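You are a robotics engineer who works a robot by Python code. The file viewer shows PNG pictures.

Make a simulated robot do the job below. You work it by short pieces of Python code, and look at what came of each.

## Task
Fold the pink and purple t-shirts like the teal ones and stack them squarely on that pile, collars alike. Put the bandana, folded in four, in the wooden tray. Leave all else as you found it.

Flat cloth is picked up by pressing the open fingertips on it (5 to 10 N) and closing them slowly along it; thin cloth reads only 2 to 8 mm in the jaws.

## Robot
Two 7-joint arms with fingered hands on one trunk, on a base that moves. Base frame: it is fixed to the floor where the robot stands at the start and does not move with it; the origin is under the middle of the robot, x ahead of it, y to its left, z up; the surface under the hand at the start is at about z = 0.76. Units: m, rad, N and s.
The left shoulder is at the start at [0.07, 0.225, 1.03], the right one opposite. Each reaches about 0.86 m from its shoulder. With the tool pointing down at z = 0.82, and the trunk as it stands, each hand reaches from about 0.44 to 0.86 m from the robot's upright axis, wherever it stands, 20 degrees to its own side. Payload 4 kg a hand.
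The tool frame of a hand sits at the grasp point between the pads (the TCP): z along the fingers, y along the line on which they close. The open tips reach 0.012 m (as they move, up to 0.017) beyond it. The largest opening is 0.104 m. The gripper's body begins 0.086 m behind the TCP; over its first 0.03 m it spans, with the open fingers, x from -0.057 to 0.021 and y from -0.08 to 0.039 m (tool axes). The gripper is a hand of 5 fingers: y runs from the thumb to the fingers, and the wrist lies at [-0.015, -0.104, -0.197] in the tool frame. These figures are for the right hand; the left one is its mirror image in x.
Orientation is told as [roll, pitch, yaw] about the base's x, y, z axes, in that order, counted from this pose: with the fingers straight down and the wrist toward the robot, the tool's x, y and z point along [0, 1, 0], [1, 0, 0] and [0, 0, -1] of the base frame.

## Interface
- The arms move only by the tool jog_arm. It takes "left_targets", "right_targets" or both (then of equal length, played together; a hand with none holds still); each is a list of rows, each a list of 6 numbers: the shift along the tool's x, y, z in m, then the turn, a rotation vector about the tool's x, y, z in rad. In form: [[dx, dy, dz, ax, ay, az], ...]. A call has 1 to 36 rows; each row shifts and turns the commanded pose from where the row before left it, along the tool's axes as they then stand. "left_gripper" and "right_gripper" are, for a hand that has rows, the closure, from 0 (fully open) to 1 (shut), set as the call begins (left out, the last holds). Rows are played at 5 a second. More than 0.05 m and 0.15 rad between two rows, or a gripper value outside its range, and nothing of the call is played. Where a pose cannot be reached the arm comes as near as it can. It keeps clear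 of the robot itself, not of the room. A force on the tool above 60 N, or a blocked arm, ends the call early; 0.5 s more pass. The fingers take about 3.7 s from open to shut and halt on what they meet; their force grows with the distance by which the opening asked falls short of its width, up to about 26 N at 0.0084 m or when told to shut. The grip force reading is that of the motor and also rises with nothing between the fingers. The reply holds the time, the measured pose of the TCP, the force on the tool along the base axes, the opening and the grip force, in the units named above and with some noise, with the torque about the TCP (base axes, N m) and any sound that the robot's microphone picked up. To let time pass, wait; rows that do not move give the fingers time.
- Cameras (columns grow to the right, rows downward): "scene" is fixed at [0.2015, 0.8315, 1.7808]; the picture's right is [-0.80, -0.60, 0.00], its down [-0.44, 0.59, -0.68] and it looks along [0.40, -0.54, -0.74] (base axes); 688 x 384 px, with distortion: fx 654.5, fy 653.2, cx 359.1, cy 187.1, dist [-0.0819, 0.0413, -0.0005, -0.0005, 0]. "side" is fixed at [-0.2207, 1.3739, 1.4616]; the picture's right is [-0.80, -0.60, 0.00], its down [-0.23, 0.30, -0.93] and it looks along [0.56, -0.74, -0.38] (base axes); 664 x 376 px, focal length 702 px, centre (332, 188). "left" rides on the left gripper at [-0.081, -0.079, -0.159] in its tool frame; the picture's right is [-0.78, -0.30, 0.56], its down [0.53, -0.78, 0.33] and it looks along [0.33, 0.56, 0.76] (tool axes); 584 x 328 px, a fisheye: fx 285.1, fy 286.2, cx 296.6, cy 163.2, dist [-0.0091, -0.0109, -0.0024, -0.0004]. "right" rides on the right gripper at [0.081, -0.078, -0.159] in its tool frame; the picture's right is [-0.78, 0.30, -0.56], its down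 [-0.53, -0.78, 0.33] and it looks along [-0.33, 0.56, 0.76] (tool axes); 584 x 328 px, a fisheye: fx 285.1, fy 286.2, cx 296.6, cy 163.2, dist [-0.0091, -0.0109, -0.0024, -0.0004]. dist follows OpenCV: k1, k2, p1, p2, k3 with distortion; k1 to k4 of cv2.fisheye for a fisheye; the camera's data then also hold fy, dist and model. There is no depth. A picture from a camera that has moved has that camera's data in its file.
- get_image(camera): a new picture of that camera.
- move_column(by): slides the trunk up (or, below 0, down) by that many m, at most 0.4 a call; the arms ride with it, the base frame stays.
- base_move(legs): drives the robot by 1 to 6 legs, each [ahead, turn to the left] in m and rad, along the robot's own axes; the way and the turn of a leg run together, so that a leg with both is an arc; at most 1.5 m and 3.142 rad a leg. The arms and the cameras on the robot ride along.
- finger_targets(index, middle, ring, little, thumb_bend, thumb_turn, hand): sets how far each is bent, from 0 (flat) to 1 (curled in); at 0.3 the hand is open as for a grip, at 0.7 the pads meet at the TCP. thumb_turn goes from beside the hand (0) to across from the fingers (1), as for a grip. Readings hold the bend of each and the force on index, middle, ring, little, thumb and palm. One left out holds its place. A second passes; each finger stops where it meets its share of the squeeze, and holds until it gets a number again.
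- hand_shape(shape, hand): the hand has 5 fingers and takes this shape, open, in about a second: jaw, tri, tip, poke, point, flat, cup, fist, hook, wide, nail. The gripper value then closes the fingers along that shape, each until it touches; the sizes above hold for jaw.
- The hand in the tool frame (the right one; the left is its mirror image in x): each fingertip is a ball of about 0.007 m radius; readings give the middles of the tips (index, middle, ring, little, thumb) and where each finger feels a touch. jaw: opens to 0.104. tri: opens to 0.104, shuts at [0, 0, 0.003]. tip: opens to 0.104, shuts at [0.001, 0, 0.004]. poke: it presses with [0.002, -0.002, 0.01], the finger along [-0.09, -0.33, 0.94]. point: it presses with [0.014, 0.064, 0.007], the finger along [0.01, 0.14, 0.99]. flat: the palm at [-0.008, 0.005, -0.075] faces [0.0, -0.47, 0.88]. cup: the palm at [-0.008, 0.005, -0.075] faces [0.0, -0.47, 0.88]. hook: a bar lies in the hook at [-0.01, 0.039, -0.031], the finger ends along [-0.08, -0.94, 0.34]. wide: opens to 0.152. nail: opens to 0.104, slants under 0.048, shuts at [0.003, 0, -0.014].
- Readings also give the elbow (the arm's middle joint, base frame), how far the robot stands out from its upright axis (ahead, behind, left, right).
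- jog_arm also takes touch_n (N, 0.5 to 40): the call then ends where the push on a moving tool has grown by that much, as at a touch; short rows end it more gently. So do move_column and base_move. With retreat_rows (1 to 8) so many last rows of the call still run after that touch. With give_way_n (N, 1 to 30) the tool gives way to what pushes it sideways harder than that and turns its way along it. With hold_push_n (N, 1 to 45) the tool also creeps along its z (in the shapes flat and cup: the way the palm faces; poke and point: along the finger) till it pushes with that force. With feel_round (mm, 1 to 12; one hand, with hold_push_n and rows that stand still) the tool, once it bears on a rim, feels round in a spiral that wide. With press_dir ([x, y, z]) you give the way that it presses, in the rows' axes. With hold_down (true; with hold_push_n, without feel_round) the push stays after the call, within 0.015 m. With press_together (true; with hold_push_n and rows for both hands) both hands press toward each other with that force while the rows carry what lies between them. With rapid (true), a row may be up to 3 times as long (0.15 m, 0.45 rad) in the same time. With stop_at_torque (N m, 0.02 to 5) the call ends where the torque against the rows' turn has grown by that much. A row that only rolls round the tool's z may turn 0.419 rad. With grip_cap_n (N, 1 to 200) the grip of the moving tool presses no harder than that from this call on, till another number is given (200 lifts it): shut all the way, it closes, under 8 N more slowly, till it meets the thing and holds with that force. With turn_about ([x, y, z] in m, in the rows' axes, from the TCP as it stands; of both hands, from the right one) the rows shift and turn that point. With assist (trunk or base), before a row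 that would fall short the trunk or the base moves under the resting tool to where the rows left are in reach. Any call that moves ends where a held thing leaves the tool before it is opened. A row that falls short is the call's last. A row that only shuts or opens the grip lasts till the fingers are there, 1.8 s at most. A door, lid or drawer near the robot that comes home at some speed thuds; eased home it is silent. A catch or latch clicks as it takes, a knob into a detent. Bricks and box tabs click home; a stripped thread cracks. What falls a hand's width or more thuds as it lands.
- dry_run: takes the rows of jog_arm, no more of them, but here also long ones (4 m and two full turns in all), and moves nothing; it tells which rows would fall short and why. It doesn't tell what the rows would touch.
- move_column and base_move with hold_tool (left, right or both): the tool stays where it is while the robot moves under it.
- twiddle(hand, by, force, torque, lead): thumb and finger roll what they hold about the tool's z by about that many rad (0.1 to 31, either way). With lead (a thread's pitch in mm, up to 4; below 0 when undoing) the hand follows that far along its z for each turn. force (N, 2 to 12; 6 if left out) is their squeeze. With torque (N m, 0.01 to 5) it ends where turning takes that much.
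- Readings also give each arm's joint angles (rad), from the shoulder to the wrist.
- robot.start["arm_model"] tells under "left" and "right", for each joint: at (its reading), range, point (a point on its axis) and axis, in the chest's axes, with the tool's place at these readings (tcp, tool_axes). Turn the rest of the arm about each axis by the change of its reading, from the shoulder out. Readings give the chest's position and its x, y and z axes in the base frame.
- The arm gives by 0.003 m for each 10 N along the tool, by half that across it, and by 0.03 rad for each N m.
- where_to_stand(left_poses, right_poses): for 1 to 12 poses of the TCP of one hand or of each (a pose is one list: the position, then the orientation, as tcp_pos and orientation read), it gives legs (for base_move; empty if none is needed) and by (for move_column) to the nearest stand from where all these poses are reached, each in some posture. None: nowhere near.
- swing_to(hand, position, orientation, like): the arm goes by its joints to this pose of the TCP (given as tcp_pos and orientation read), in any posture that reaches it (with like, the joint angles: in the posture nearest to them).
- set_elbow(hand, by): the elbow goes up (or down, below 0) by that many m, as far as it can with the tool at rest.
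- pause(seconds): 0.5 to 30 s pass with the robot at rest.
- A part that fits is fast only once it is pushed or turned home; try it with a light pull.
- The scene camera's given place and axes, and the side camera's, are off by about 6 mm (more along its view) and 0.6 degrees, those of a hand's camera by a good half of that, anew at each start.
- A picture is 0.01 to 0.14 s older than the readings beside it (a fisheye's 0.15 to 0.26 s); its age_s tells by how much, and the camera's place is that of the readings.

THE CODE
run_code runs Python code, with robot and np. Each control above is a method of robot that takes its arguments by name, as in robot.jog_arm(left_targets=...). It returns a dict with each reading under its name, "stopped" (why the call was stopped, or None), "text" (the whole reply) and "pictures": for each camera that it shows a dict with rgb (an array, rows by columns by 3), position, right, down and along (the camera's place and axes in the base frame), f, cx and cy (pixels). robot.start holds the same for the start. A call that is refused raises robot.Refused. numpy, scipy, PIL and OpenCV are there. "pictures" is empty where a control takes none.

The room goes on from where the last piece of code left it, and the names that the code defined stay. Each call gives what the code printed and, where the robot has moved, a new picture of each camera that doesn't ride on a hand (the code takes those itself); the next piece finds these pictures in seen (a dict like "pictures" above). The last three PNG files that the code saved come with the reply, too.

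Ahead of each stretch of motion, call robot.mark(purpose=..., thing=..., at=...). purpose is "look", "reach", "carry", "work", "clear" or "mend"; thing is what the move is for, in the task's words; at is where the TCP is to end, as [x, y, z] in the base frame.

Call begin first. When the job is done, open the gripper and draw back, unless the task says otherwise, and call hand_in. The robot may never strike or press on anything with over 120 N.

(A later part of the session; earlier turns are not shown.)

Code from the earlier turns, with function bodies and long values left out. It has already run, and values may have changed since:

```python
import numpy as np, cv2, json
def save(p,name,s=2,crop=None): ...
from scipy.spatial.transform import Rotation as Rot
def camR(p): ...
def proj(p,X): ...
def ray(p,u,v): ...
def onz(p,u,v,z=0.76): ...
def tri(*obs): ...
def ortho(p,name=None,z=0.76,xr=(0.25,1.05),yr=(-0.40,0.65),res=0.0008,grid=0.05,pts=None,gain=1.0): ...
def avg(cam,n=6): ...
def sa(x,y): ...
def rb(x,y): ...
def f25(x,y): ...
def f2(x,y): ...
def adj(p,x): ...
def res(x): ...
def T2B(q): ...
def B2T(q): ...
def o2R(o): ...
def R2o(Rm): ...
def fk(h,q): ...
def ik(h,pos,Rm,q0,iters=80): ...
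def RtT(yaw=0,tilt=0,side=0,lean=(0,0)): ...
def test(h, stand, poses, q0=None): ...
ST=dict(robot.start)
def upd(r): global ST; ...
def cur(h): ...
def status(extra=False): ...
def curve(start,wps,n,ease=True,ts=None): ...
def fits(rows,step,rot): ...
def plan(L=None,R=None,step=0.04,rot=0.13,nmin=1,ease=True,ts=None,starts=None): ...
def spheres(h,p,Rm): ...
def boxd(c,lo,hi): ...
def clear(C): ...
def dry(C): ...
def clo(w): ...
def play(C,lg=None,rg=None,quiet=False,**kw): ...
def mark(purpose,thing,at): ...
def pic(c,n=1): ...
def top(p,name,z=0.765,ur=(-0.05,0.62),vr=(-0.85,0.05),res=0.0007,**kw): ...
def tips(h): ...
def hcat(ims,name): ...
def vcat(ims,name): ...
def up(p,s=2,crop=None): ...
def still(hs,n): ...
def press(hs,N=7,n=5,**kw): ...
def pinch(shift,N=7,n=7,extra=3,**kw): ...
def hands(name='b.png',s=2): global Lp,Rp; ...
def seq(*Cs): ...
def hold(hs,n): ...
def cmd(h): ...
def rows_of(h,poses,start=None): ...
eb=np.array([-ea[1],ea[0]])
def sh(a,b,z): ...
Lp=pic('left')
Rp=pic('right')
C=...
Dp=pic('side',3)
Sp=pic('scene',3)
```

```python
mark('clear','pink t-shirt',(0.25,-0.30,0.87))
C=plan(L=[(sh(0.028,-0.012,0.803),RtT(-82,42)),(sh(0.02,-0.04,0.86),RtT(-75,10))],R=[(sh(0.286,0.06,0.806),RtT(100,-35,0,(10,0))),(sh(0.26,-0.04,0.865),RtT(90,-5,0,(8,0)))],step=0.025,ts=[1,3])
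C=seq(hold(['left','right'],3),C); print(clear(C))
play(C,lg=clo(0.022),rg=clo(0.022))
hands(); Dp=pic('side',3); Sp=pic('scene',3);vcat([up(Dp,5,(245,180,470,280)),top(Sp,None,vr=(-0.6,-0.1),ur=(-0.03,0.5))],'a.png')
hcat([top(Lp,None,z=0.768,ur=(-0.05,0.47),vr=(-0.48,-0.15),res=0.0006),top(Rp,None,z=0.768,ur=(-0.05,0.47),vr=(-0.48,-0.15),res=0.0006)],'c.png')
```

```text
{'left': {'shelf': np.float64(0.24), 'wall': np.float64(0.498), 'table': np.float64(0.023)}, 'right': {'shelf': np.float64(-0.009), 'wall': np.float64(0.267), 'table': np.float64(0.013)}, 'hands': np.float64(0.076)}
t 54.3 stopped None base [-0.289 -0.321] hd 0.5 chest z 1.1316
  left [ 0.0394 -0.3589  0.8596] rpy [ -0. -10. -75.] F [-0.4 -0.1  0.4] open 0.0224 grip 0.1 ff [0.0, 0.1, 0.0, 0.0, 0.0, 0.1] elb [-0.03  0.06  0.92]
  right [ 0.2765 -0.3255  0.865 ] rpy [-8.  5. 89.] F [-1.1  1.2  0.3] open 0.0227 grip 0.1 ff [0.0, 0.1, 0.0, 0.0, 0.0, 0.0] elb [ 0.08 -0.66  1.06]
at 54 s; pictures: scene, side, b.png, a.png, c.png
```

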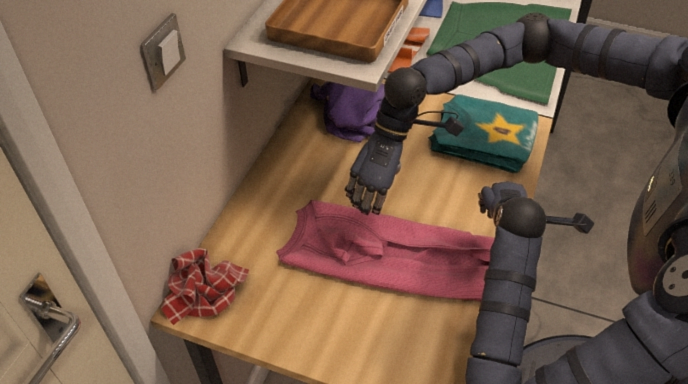

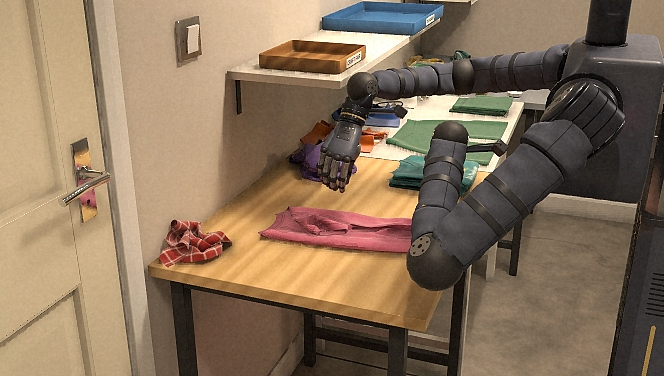

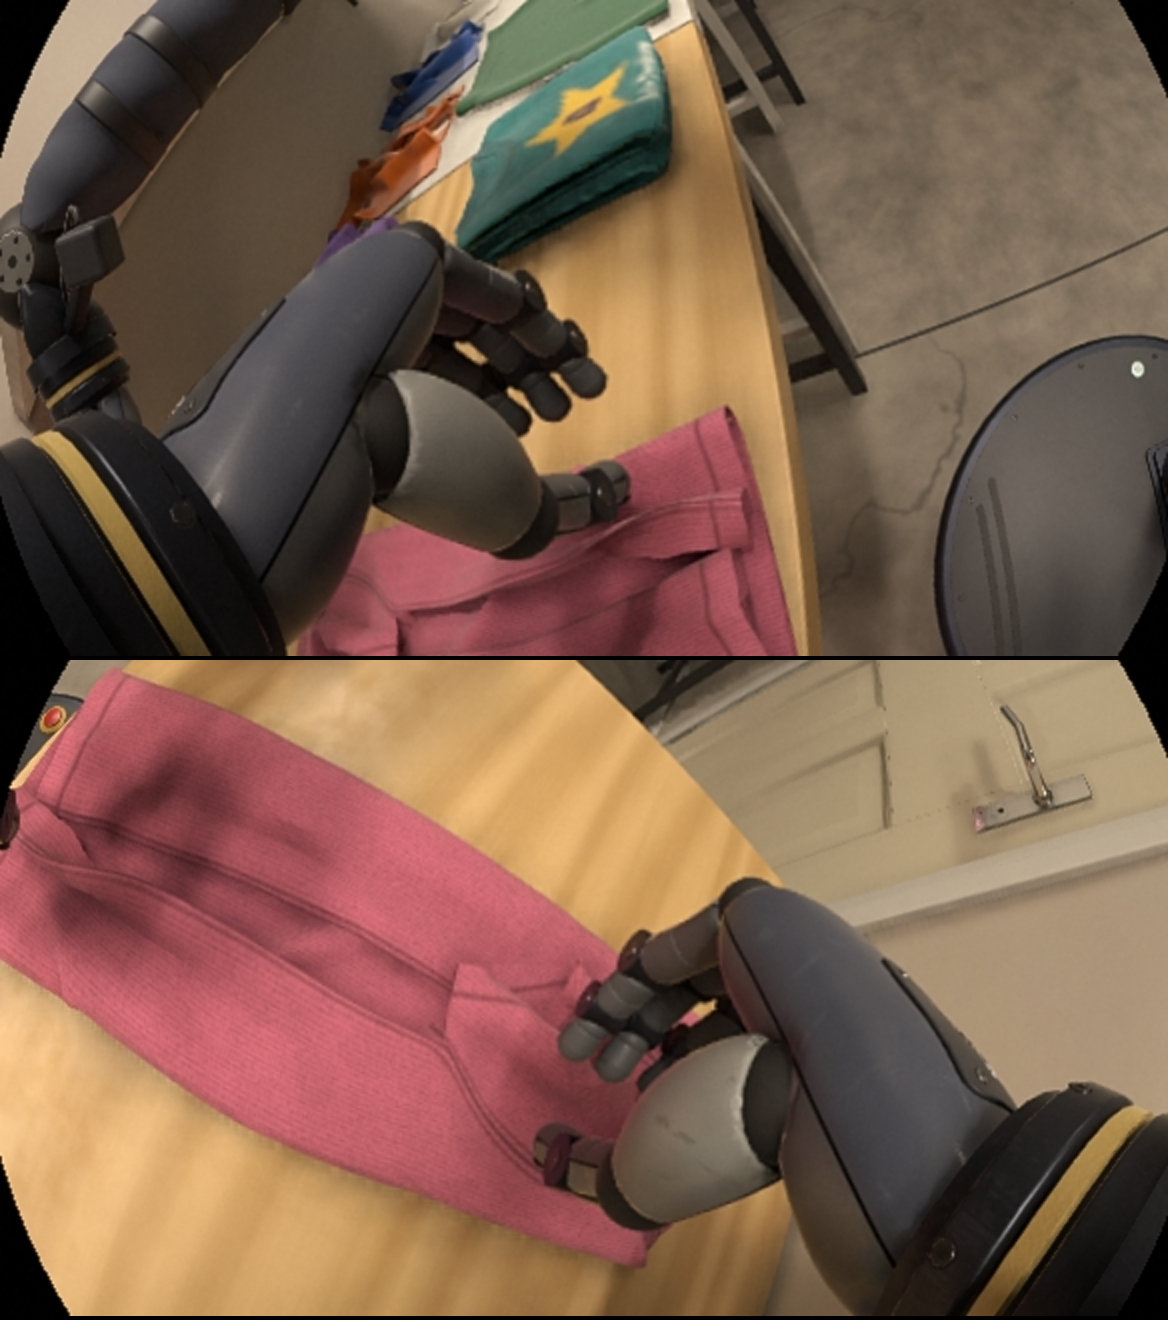

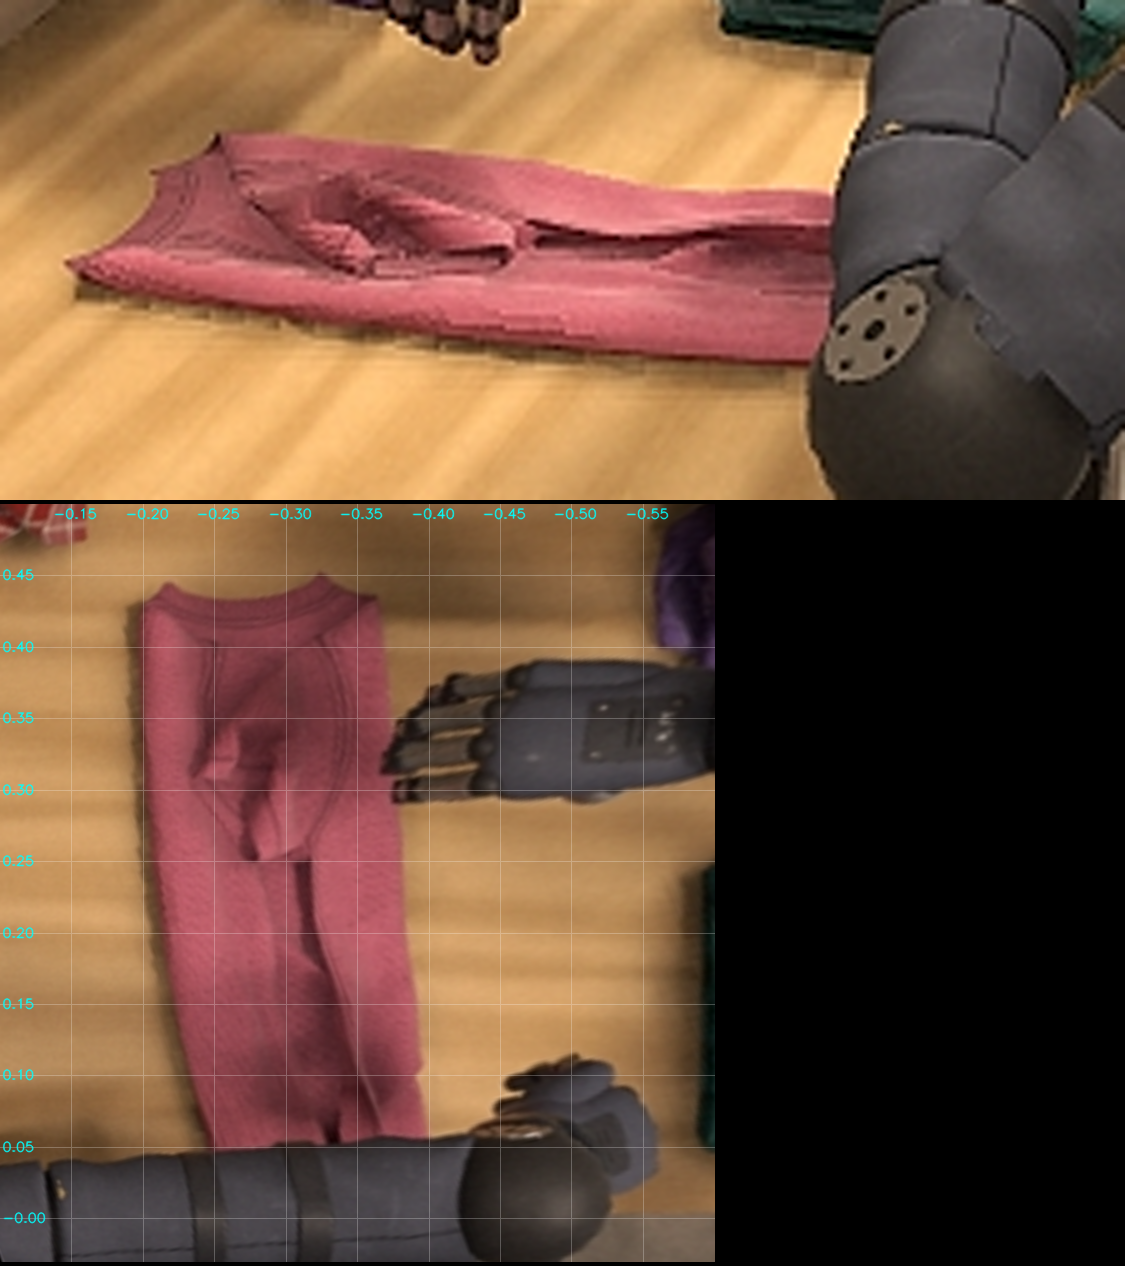

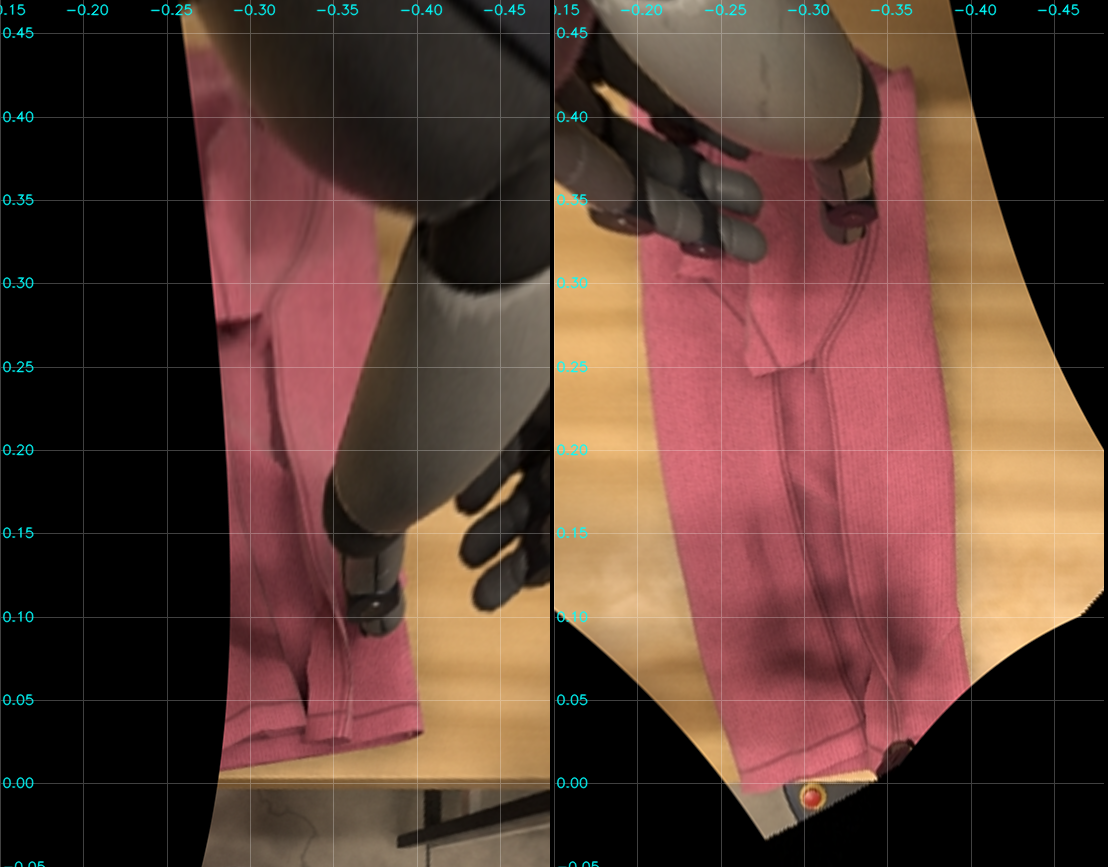

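```python
_play=play
def play(C,*a,check=True,**k):
    c=clear(C)
    if check:
        for h in C: assert c[h]['shelf']>0.005 and c[h]['wall']>0.005,c
    return _play(C,*a,**k)
mark('reach','pink t-shirt',(0.125,-0.31,0.775))
r=upd(robot.base_move(legs=[[-0.17,0]])); status()
C=plan(R=[((0.125,-0.313,0.785),RtT(96))],step=0.012,nmin=10)
play(C,rg=clo(0.09),quiet=True)
r=press(['right'],4,3)
mark('work','pink t-shirt',(0.072,-0.31,0.775))
p,Rm=cur('right')
C=plan(R=[((p[0]-0.052,p[1]+0.003,p[2]),RtT(91))],step=0.011)
a=rows_of('right',C['right'],cur('right'))
r=upd(robot.jog_arm(right_targets=a,hold_push_n=4)); status()
hands(); Dp=pic('side',3); Sp=pic('scene',3);vcat([up(Dp,5,(245,180,490,290)),top(Sp,None,vr=(-0.6,-0.1),ur=(-0.1,0.5))],'a.png')
```

```text
t 56.1 stopped None base [-0.462 -0.32 ] hd 0.2 chest z 1.1317
  left [-0.136  -0.3593  0.86  ] rpy [  0. -10. -75.] F [ 1.1 -1.5  0.4] open 0.0224 grip 0.2 ff [0.0, 0.0, 0.0, 0.1, 0.0, 0.0] elb [-0.2   0.06  0.92]
  right [ 0.1009 -0.3253  0.8662] rpy [-8.  5. 89.] F [-0.1  0.3  0.4] open 0.0227 grip 0.0 ff [0.1, 0.1, 0.0, 0.0, 0.1, 0.0] elb [-0.09 -0.67  1.06]
t 59.6 stopped None base [-0.462 -0.32 ] hd 0.2 chest z 1.1316
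  left [-0.1351 -0.3592  0.8595] rpy [  0. -10. -75.] F [-0.2  0.2  0.6] open 0.0224 grip 0.2 ff [0.1, 0.0, 0.0, 0.1, 0.0, 0.0] elb [-0.2   0.06  0.92]
  right [ 0.1254 -0.3128  0.779 ] rpy [ 0.  0. 96.] F [0.4 0.3 1. ] open 0.0894 grip 0.6 ff [0.0, 0.0, 0.0, 0.1, 0.0, 0.0] elb [-0.09 -0.61  1.01]
t 61.2 stopped None base [-0.462 -0.32 ] hd 0.2 chest z 1.1316
  left [-0.1352 -0.3595  0.8595] rpy [  0. -10. -75.] F [0.  0.1 0.6] open 0.0224 grip 0.0 ff [0.0, 0.0, 0.0, 0.0, 0.1, 0.1] elb [-0.2   0.06  0.92]
  right [ 0.0741 -0.3101  0.7757] rpy [-0.  0. 91.] F [0.9 0.4 2.8] open 0.0894 grip 0.6 ff [0.0, 0.0, 0.0, 0.0, 0.0, 0.0] elb [-0.11 -0.65  1.  ]
at 62 s; pictures: scene, side, b.png, a.png
```

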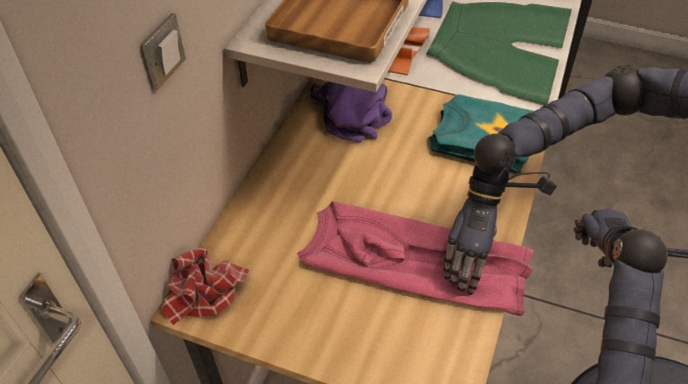

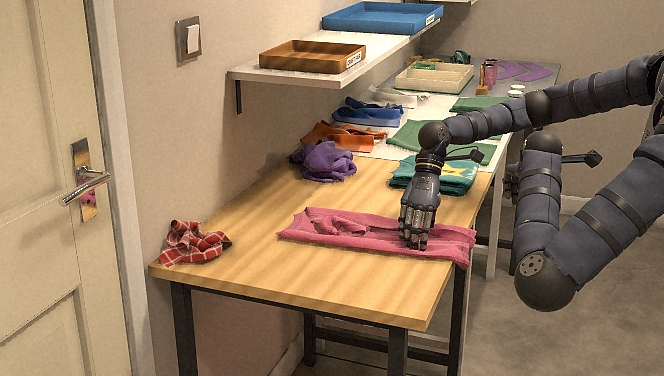

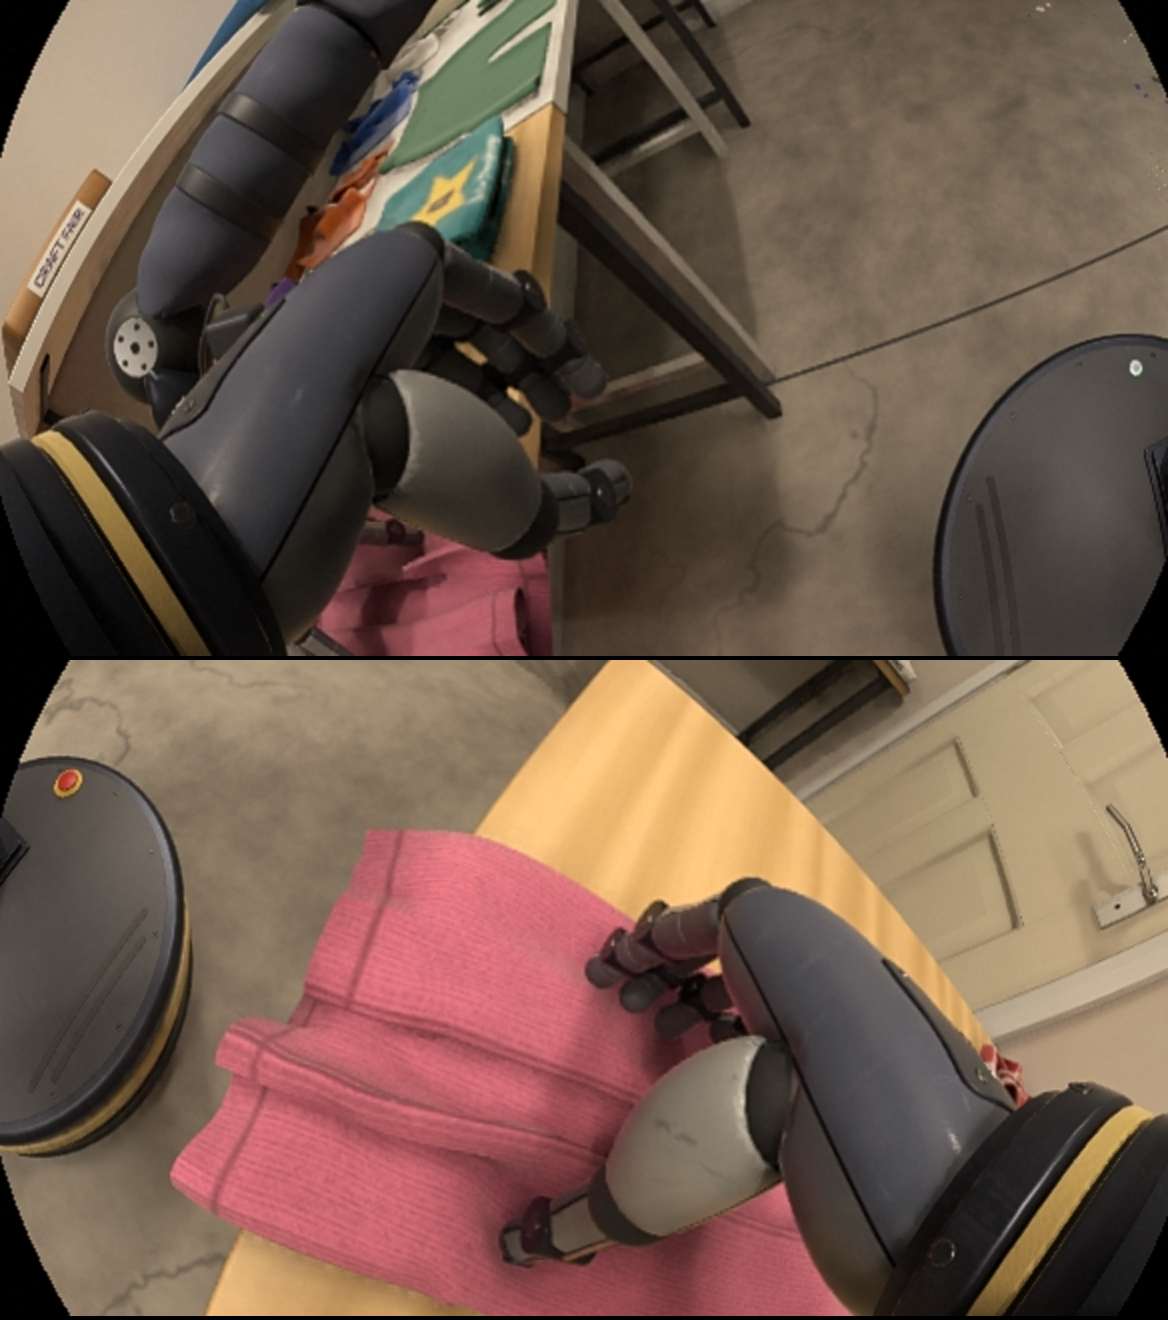

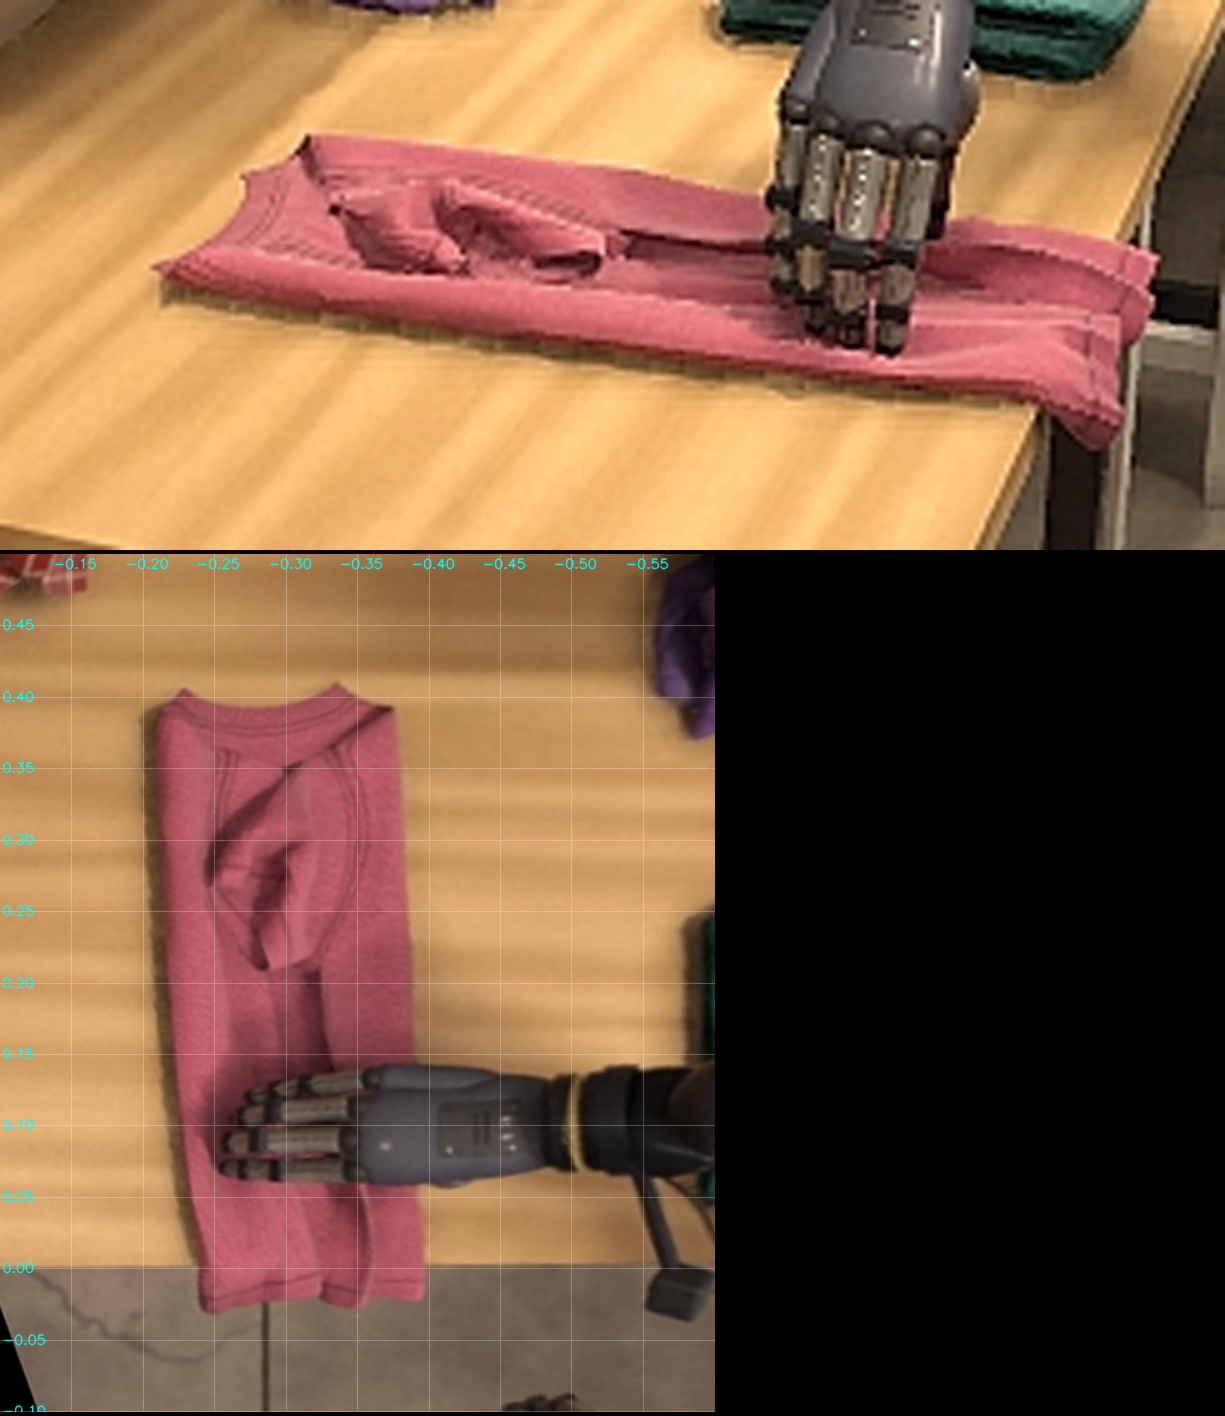

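```python
print(tri((Rp,184,85),(Dp,465,269.4)),tri((Rp,86,256),(Dp,476.4,231.6)))
def dryp(L=None,R=None):
    C={}
    if L is not None: C['left']=L
    if R is not None: C['right']=R
    t=dry(C); return '\n'.join(l for l in t.split('\n') if 'fingertips' not in l)
def pitch(a,Rm): return Rot.from_euler('y',a,degrees=True).as_matrix()@Rm   # a>0: fingers turn from +u toward down and on toward the robot
for yaw,tl,sp in [(25,50,0.11),(35,45,0.11)]:
    Ls=[((-0.07,-0.315+sp/2,0.85),RtT(-yaw,tl)),((-0.02,-0.315+sp/2,0.77),RtT(-yaw,tl))]; Rs=[((-0.07,-0.315-sp/2,0.85),RtT(yaw,tl)),((-0.02,-0.315-sp/2,0.77),RtT(yaw,tl))]
    for a,u,z in [(20,0.0,0.9),(40,0.1,0.88),(60,0.17,0.8),(75,0.17,0.8)]:
        Ls.append(((u,-0.30+sp/2,z),pitch(a,RtT(-yaw,tl)))); Rs.append(((u,-0.30-sp/2,z),pitch(a,RtT(yaw,tl))))
    print(yaw,tl,[clear({'left':[l],'right':[r]})['hands'] for l,r in zip(Ls,Rs)]); print(dryp(Ls,Rs))
```

```text
(array([-0.0325, -0.2513,  0.7422]), [0.0076, 0.0076]) (array([-0.0241, -0.3982,  0.7636]), [0.003, 0.003])
25 50 [np.float64(0.053), np.float64(0.053), np.float64(0.053), np.float64(0.053), np.float64(0.053), np.float64(0.053)]
every row is in reach
35 45 [np.float64(0.069), np.float64(0.069), np.float64(0.069), np.float64(0.069), np.float64(0.069), np.float64(0.069)]
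every row is in reach
at 62 s; pictures: scene, side
```

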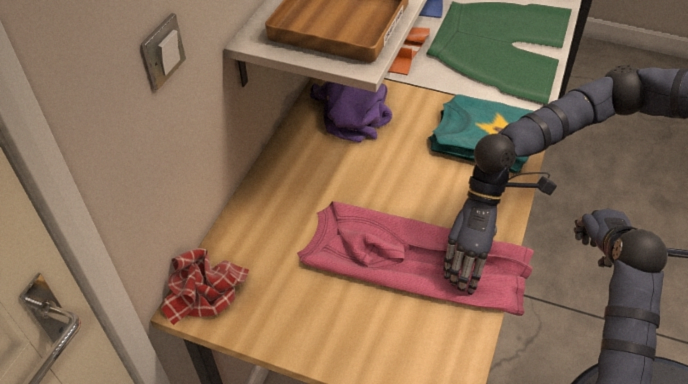

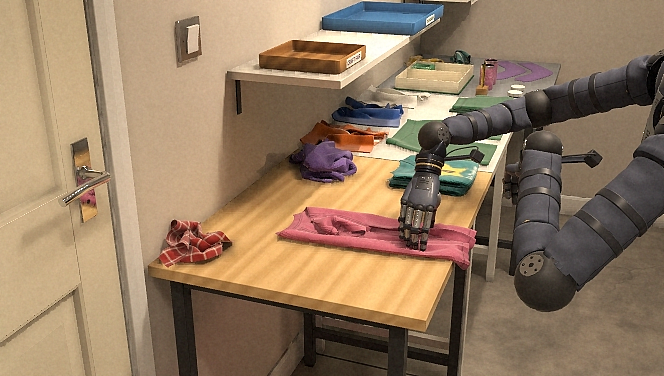

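```python
p,Rm=cur('right')
a=rows_of('right',plan(R=[((p[0]-0.009,p[1],p[2]),RtT(90))],step=0.006)['right'],cur('right'))
r=upd(robot.jog_arm(right_targets=a,hold_push_n=3))
vl,vr=-0.270,-0.378
GL,GR=RtT(-25,65),RtT(25,65)
mark('reach','pink t-shirt',(-0.016,vr,0.771))
C=plan(L=[((-0.14,-0.30,0.85),RtT(-60,22)),((-0.12,-0.26,0.81),RtT(-40,45)),((-0.065,vl,0.762),GL)],
       R=[((0.06,-0.335,0.83),RtT(80,8)),((-0.045,-0.39,0.825),RtT(48,40)),((-0.065,vr,0.762),GR)],ts=[1,2.2,3.4],step=0.03)
print(len(C['left']),clear(C),dry(C).split('\n')[0])
Ls=[((-0.065,vl,0.762),GL),((-0.006,vl,0.762),GL)]; Rs=[((-0.065,vr,0.762),GR),((-0.006,vr,0.762),GR)]
for a,u,z in [(15,-0.08,0.82),(35,-0.15,0.89),(50,-0.10,0.95),(60,-0.02,0.97),(75,0.1,0.92),(85,0.18,0.8)]:
    Ls.append(((u,vl+0.02,z),pitch(a,GL))); Rs.append(((u,vr+0.02,z),pitch(a,GR)))
print(dryp([((-0.12,-0.26,0.81),RtT(-40,45))]+Ls,[((-0.045,-0.39,0.825),RtT(48,40))]+Rs))
```

```text
22 {'left': {'shelf': np.float64(0.406), 'wall': np.float64(0.64), 'table': np.float64(0.064)}, 'right': {'shelf': np.float64(0.192), 'wall': np.float64(0.466), 'table': np.float64(0.033)}, 'hands': np.float64(0.039)} left hand would fall short: row 7, 8 (row 7: joint 4 at its end (1 is at the shoulder); short by 0.004 m and 0.017 rad; another posture of the arm reaches the last pose; with assist the robot looks for a place from which the rows are in reach)
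left hand would fall short: row 5, 6, 7, 8 (row 5: joint 4 at its end (1 is at the shoulder); short by 0.055 m and 0.192 rad; another posture of the arm reaches the last pose; with assist the robot looks for a place from which the rows are in reach)
right hand would fall short: row 5, 6, 7, 8, 9 (row 5: the arm would meet the robot's body; short by 0.056 m and 0.209 rad; another posture of the arm reaches the last pose; with assist the robot looks for a place from which the rows are in reach)
at 62 s; pictures: scene, side
```

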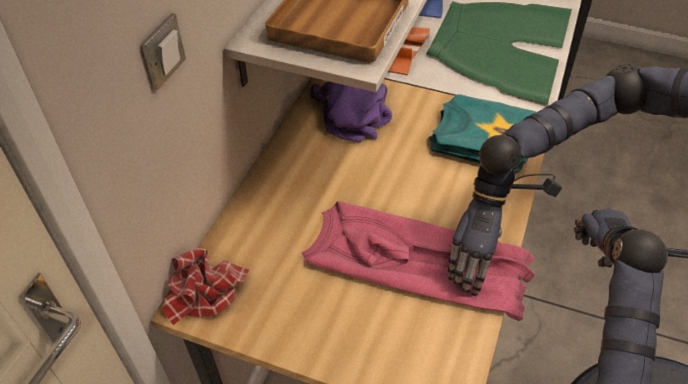

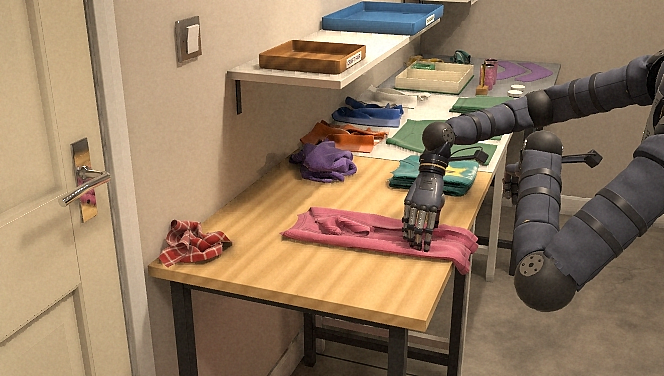

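```python
status()
def shf(Ps,d): return [(np.array(p)+d,Rm) for p,Rm in Ps]
for dz in (0.1,0.18):
  for back in (-0.15,-0.12):
    Ls=[((-0.12,-0.26,0.81),RtT(-40,45)),((-0.065,vl,0.755),GL),((-0.006,vl,0.762),GL)]; Rs=[((-0.045,-0.39,0.825),RtT(48,40)),((-0.065,vr,0.755),GR),((-0.006,vr,0.762),GR)]
    for a,u,z in [(15,-0.08,0.82),(35,back,0.89),(50,-0.09,0.95),(60,-0.02,0.97),(75,0.1,0.92),(85,0.19,0.8)]:
        Ls.append(((u,vl+0.02,z),pitch(a,GL))); Rs.append(((u,vr+0.02,z),pitch(a,GR)))
    print(dz,back,dryp(shf(Ls,(0,0,-dz)),shf(Rs,(0,0,-dz))))
hands(); Dp=pic('side',3); Sp=pic('scene',3); hcat([up(Dp,8,(420,210,500,290)),up(Sp,6,(470,230,560,335))],'a.png')
```

```text
t 62.3 stopped None base [-0.462 -0.32 ] hd 0.2 chest z 1.1316
  left [-0.1352 -0.3593  0.8595] rpy [  0. -10. -75.] F [-0.1  0.1  0.7] open 0.0224 grip 0.1 ff [0.1, 0.1, 0.0, 0.0, 0.1, 0.0] elb [-0.2   0.06  0.92]
  right [ 0.0652 -0.3102  0.7758] rpy [ 0.  0. 90.] F [0.6 1.1 3. ] open 0.0891 grip 0.5 ff [0.0, 0.0, 0.0, 0.0, 0.1, 0.0] elb [-0.11 -0.66  1.  ]
0.1 -0.15 left hand would fall short: row 6, 7 (row 6: joint 4 at its end (1 is at the shoulder); short by 0.06 m and 0.175 rad; another posture of the arm reaches the last pose; with assist the robot looks for a place from which the rows are in reach)
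right hand would fall short: row 6, 7, 8, 9 (row 6: joint 4, 5 at its end (1 is at the shoulder); short by 0.032 m and 0.105 rad; another posture of the arm reaches the last pose; with assist the robot looks for a place from which the rows are in reach)
0.1 -0.12 left hand would fall short: row 6 (row 6: joint 4 at its end (1 is at the shoulder); short by 0.034 m and 0.14 rad; another posture of the arm reaches the last pose; with assist the robot looks for a place from which the rows are in reach)
right hand would fall short: row 6, 7, 8, 9 (row 6: joint 4, 5 at its end (1 is at the shoulder); short by 0.021 m and 0.087 rad; another posture of the arm reaches the last pose; with assist the robot looks for a place from which the rows are in reach)
0.18 -0.15 right hand would fall short: row 7, 8, 9 (row 7: joint 5 at its end (1 is at the shoulder); short by 0.07 m and 0.175 rad; the last pose is in reach with the trunk moved by -0.15 m; with assist the robot looks for a place from which the rows are in reach)
0.18 -0.12 right hand would fall short: row 7, 8, 9 (row 7: joint 5 at its end (1 is at the shoulder); short by 0.07 m and 0.175 rad; the last pose is in reach with the trunk moved by -0.15 m; with assist the robot looks for a place from which the rows are in reach)
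at 63 s; pictures: scene, side, b.png, a.png
```

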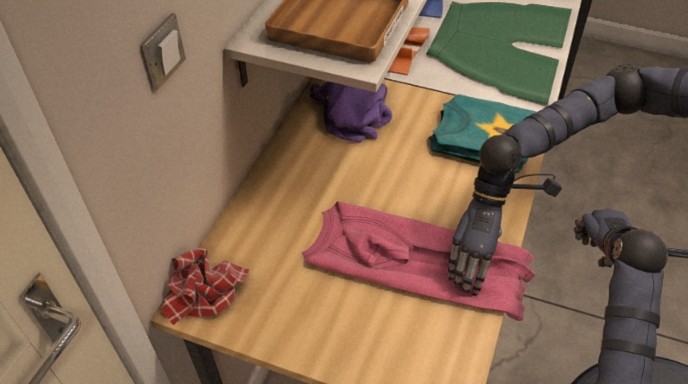

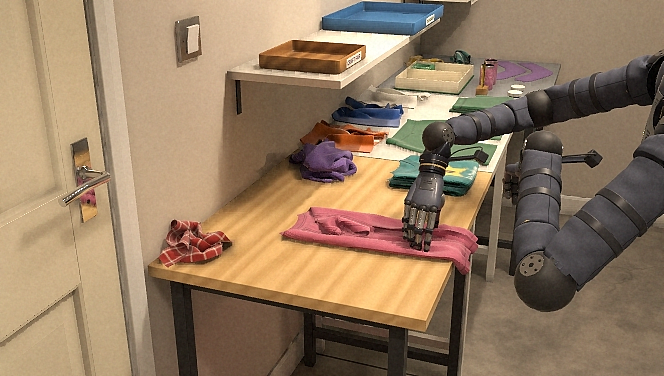

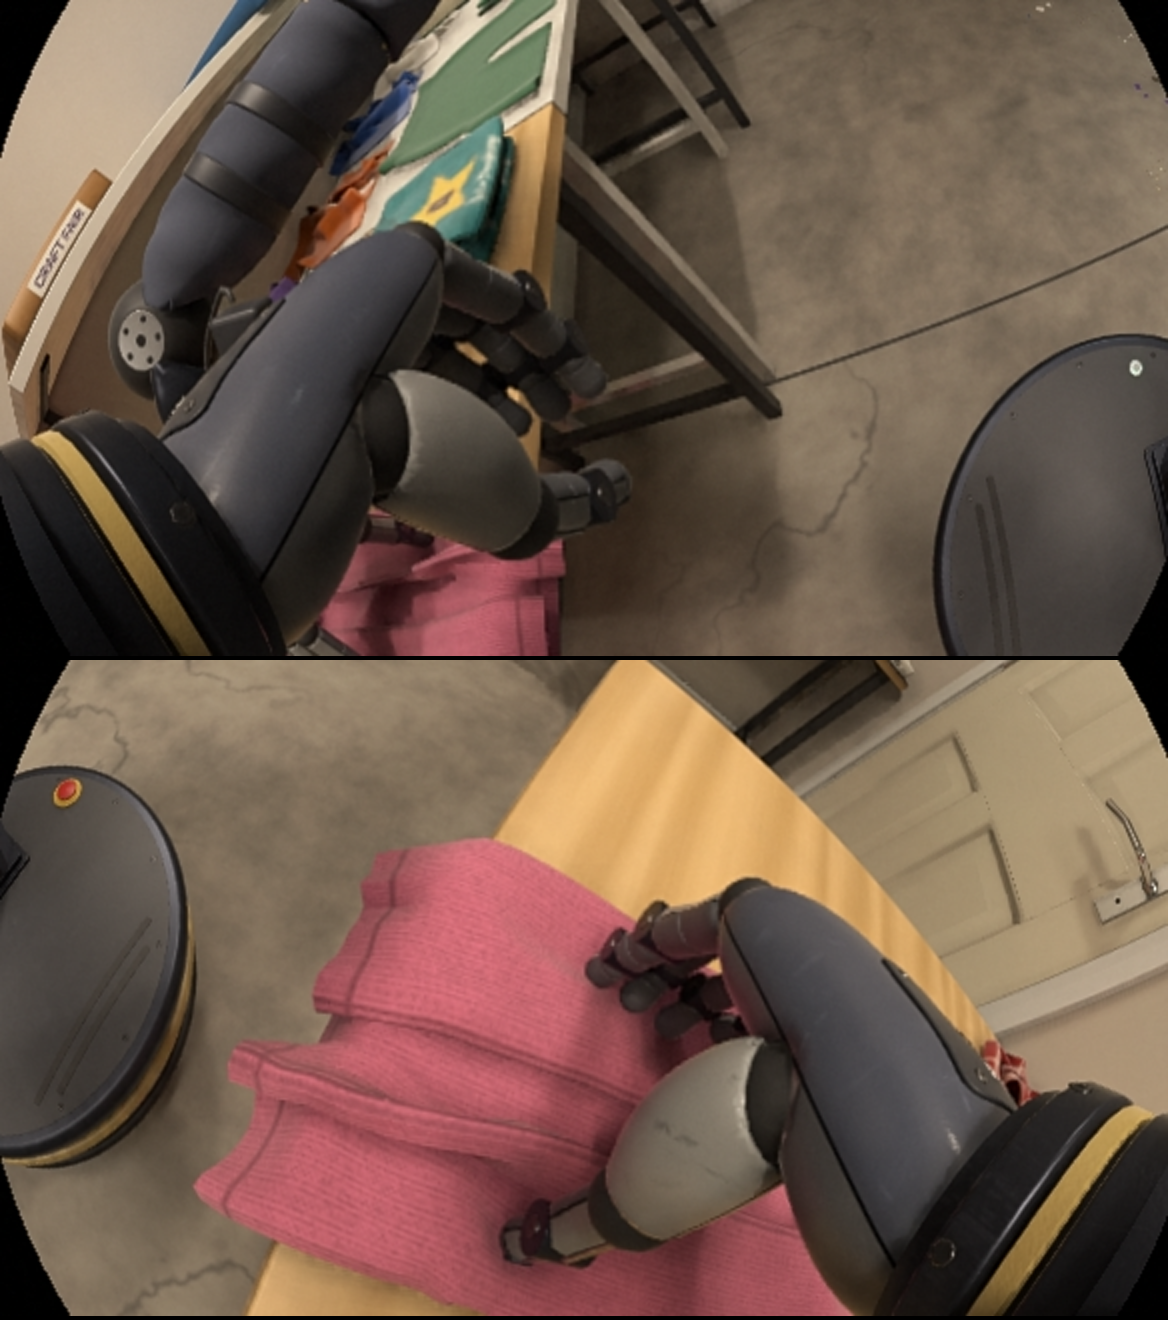

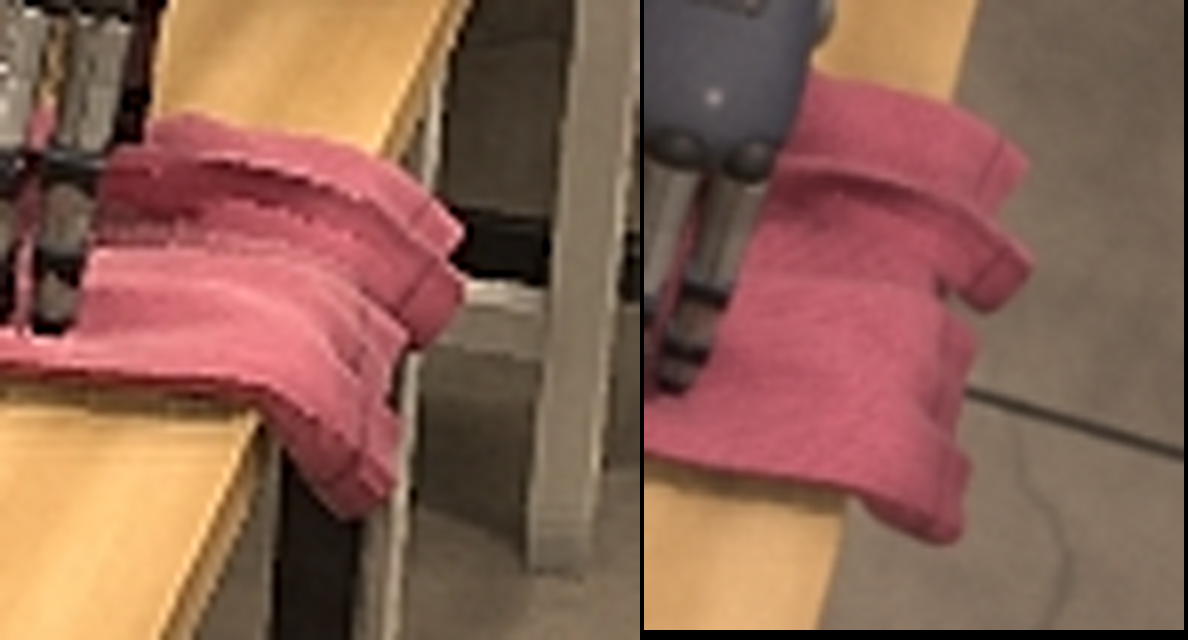

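```python
for du,dz in ((0.1,0),(0.1,0.06),(0.13,0.0),(0.13,0.05)):
    Ls=[((-0.2,-0.26,0.81),RtT(-40,45)),((-0.065,vl,0.74),GL),((-0.0,vl,0.745),GL),((-0.016,vl,0.77),GL)]; Rs=[((-0.085,-0.36,0.825),RtT(58,30)),((-0.065,vr,0.74),GR),((-0.0,vr,0.745),GR),((-0.016,vr,0.77),GR)]
    for a,u,z in [(10,-0.09,0.81),(25,-0.17,0.87),(40,-0.10,0.94),(55,-0.02,0.96),(70,0.1,0.91),(82,0.18,0.8)]:
        Ls.append(((u,vl+0.02,z),pitch(a,GL))); Rs.append(((u,vr+0.02,z),pitch(a,GR)))
    print(du,dz,dryp(shf(Ls,(du,0,-dz)),shf(Rs,(du,0,-dz))))
```

```text
0.1 0 left hand would fall short: row 7, 10 (row 7: joint 4 at its end (1 is at the shoulder); short by 0.085 m and 0.209 rad; the last pose is in reach with the trunk moved by -0.1 m; with assist the robot looks for a place from which the rows are in reach)
right hand would fall short: row 10 (row 10: the arm is stretched; short by 0.012 m and 0.017 rad; the last pose is in reach with the trunk moved by -0.1 m; with assist the robot looks for a place from which the rows are in reach)
0.1 0.06 left hand would fall short: row 10 (row 10: the arm is stretched; short by 0.026 m and 0.035 rad; the last pose is in reach with the trunk moved by -0.15 m; with assist the robot looks for a place from which the rows are in reach)
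right hand would fall short: row 10 (row 10: the arm is stretched; short by 0.026 m and 0.035 rad; the last pose is in reach with the trunk moved by -0.15 m; with assist the robot looks for a place from which the rows are in reach)
0.13 0.0 left hand would fall short: row 10 (row 10: the arm is stretched; short by 0.04 m and 0.07 rad; no clear posture reaches the last pose from here; it does with the base 0.1 m ahead and 0.0 to the left; it does with the tool turned by [0.105, -0.471, 0.227] rad about the base axes; with assist the robot looks for a place from which the rows are in reach)
right hand would fall short: row 10 (row 10: the arm is stretched; short by 0.041 m and 0.07 rad; no clear posture reaches the last pose from here; it does with the base 0.1 m ahead and 0.0 to the left; with assist the robot looks for a place from which the rows are in reach)
0.13 0.05 left hand would fall short: row 10 (row 10: the arm is stretched; short by 0.05 m and 0.07 rad; no clear posture reaches the last pose from here; it does with the base 0.1 m ahead and 0.0 to the left and the trunk moved by -0.15; with assist the robot looks for a place from which the rows are in reach)
right hand would fall short: row 10 (row 10: the arm is stretched; short by 0.051 m and 0.087 rad; no clear posture reaches the last pose from here; it does with the base 0.1 m ahead and 0.0 to the left and the trunk moved by -0.15; with assist the robot looks for a place from which the rows are in reach)
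at 63 s; pictures: scene, side
```

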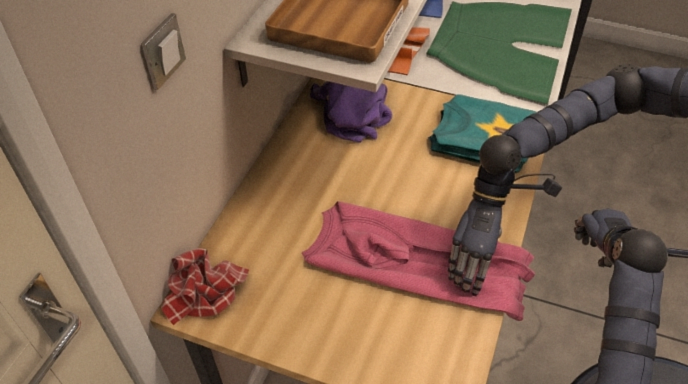

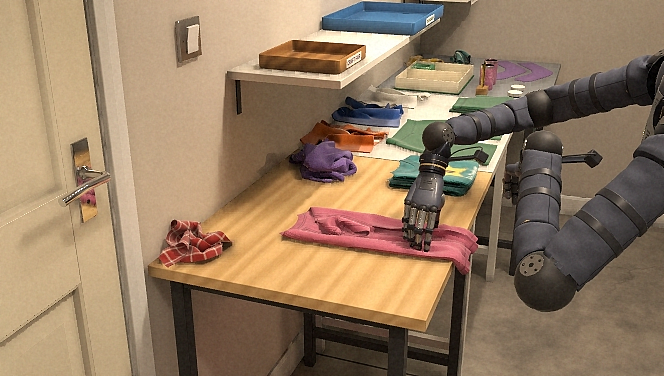

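```python
mark('reach','pink t-shirt',(-0.016,vr,0.771))
r=upd(robot.move_column(by=0.06)); r=upd(robot.base_move(legs=[[-0.10,0]])); status()
C=plan(L=[((-0.17,-0.28,0.84),RtT(-48,38)),((-0.06,vl,0.742),GL)],
       R=[((-0.075,-0.36,0.81),RtT(58,30)),((-0.06,vr,0.748),GR)],ts=[1,2],step=0.03)
t=dry(C).split('\n')[0]; print(len(C['left']),clear(C),t)
if t.startswith('every'):
    play(C,lg=clo(0.065),rg=clo(0.065)); print(tips('left').round(3),tips('right').round(3))
    hands(); Dp=pic('side',3); Sp=pic('scene',3); hcat([up(Dp,6,(420,200,540,310)),up(Sp,5,(470,220,610,345))],'a.png')
```

```text
t 65.1 stopped None base [-0.557 -0.324] hd -0.0 chest z 1.159
  left [-0.2319 -0.3612  0.8912] rpy [ -0. -10. -75.] F [-0.8 -1.4  1.1] open 0.0224 grip 0.1 ff [0.1, 0.0, 0.1, 0.1, 0.0, 0.0] elb [-0.29  0.06  0.94]
  right [-0.0316 -0.3131  0.8057] rpy [ 0.  0. 90.] F [0.2 0.1 0.1] open 0.0929 grip 0.0 ff [0.1, 0.0, 0.0, 0.0, 0.0, 0.0] elb [-0.21 -0.66  1.02]
17 {'left': {'shelf': np.float64(0.451), 'wall': np.float64(0.635), 'table': np.float64(0.049)}, 'right': {'shelf': np.float64(0.288), 'wall': np.float64(0.571), 'table': np.float64(0.052)}, 'hands': np.float64(0.02)} every row is in reach
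t 69.1 stopped None base [-0.557 -0.324] hd -0.0 chest z 1.1591
  left [-0.0616 -0.2699  0.7427] rpy [ -0. -65. -25.] F [ 0.2 -3.1  0. ] open 0.0659 grip 0.1 ff [0.1, 0.0, 0.0, 0.0, 0.1, 0.1] elb [-0.53 -0.06  0.83]
  right [-0.0621 -0.3782  0.7492] rpy [ -0. -65.  26.] F [ 3.1 -0.7  1.9] open 0.0653 grip 0.1 ff [0.0, 0.1, 0.1, 0.0, 0.1, 0.1] elb [-0.51 -0.63  0.84]
[[-0.046 -0.284  0.777]
 [-0.039 -0.269  0.777]
 [-0.035 -0.252  0.779]
 [-0.038 -0.235  0.786]
 [-0.074 -0.264  0.704]] [[-0.046 -0.364  0.784]
 [-0.039 -0.379  0.784]
 [-0.034 -0.395  0.786]
 [-0.039 -0.413  0.792]
 [-0.075 -0.385  0.711]]
at 69 s; pictures: scene, side, b.png, a.png
```

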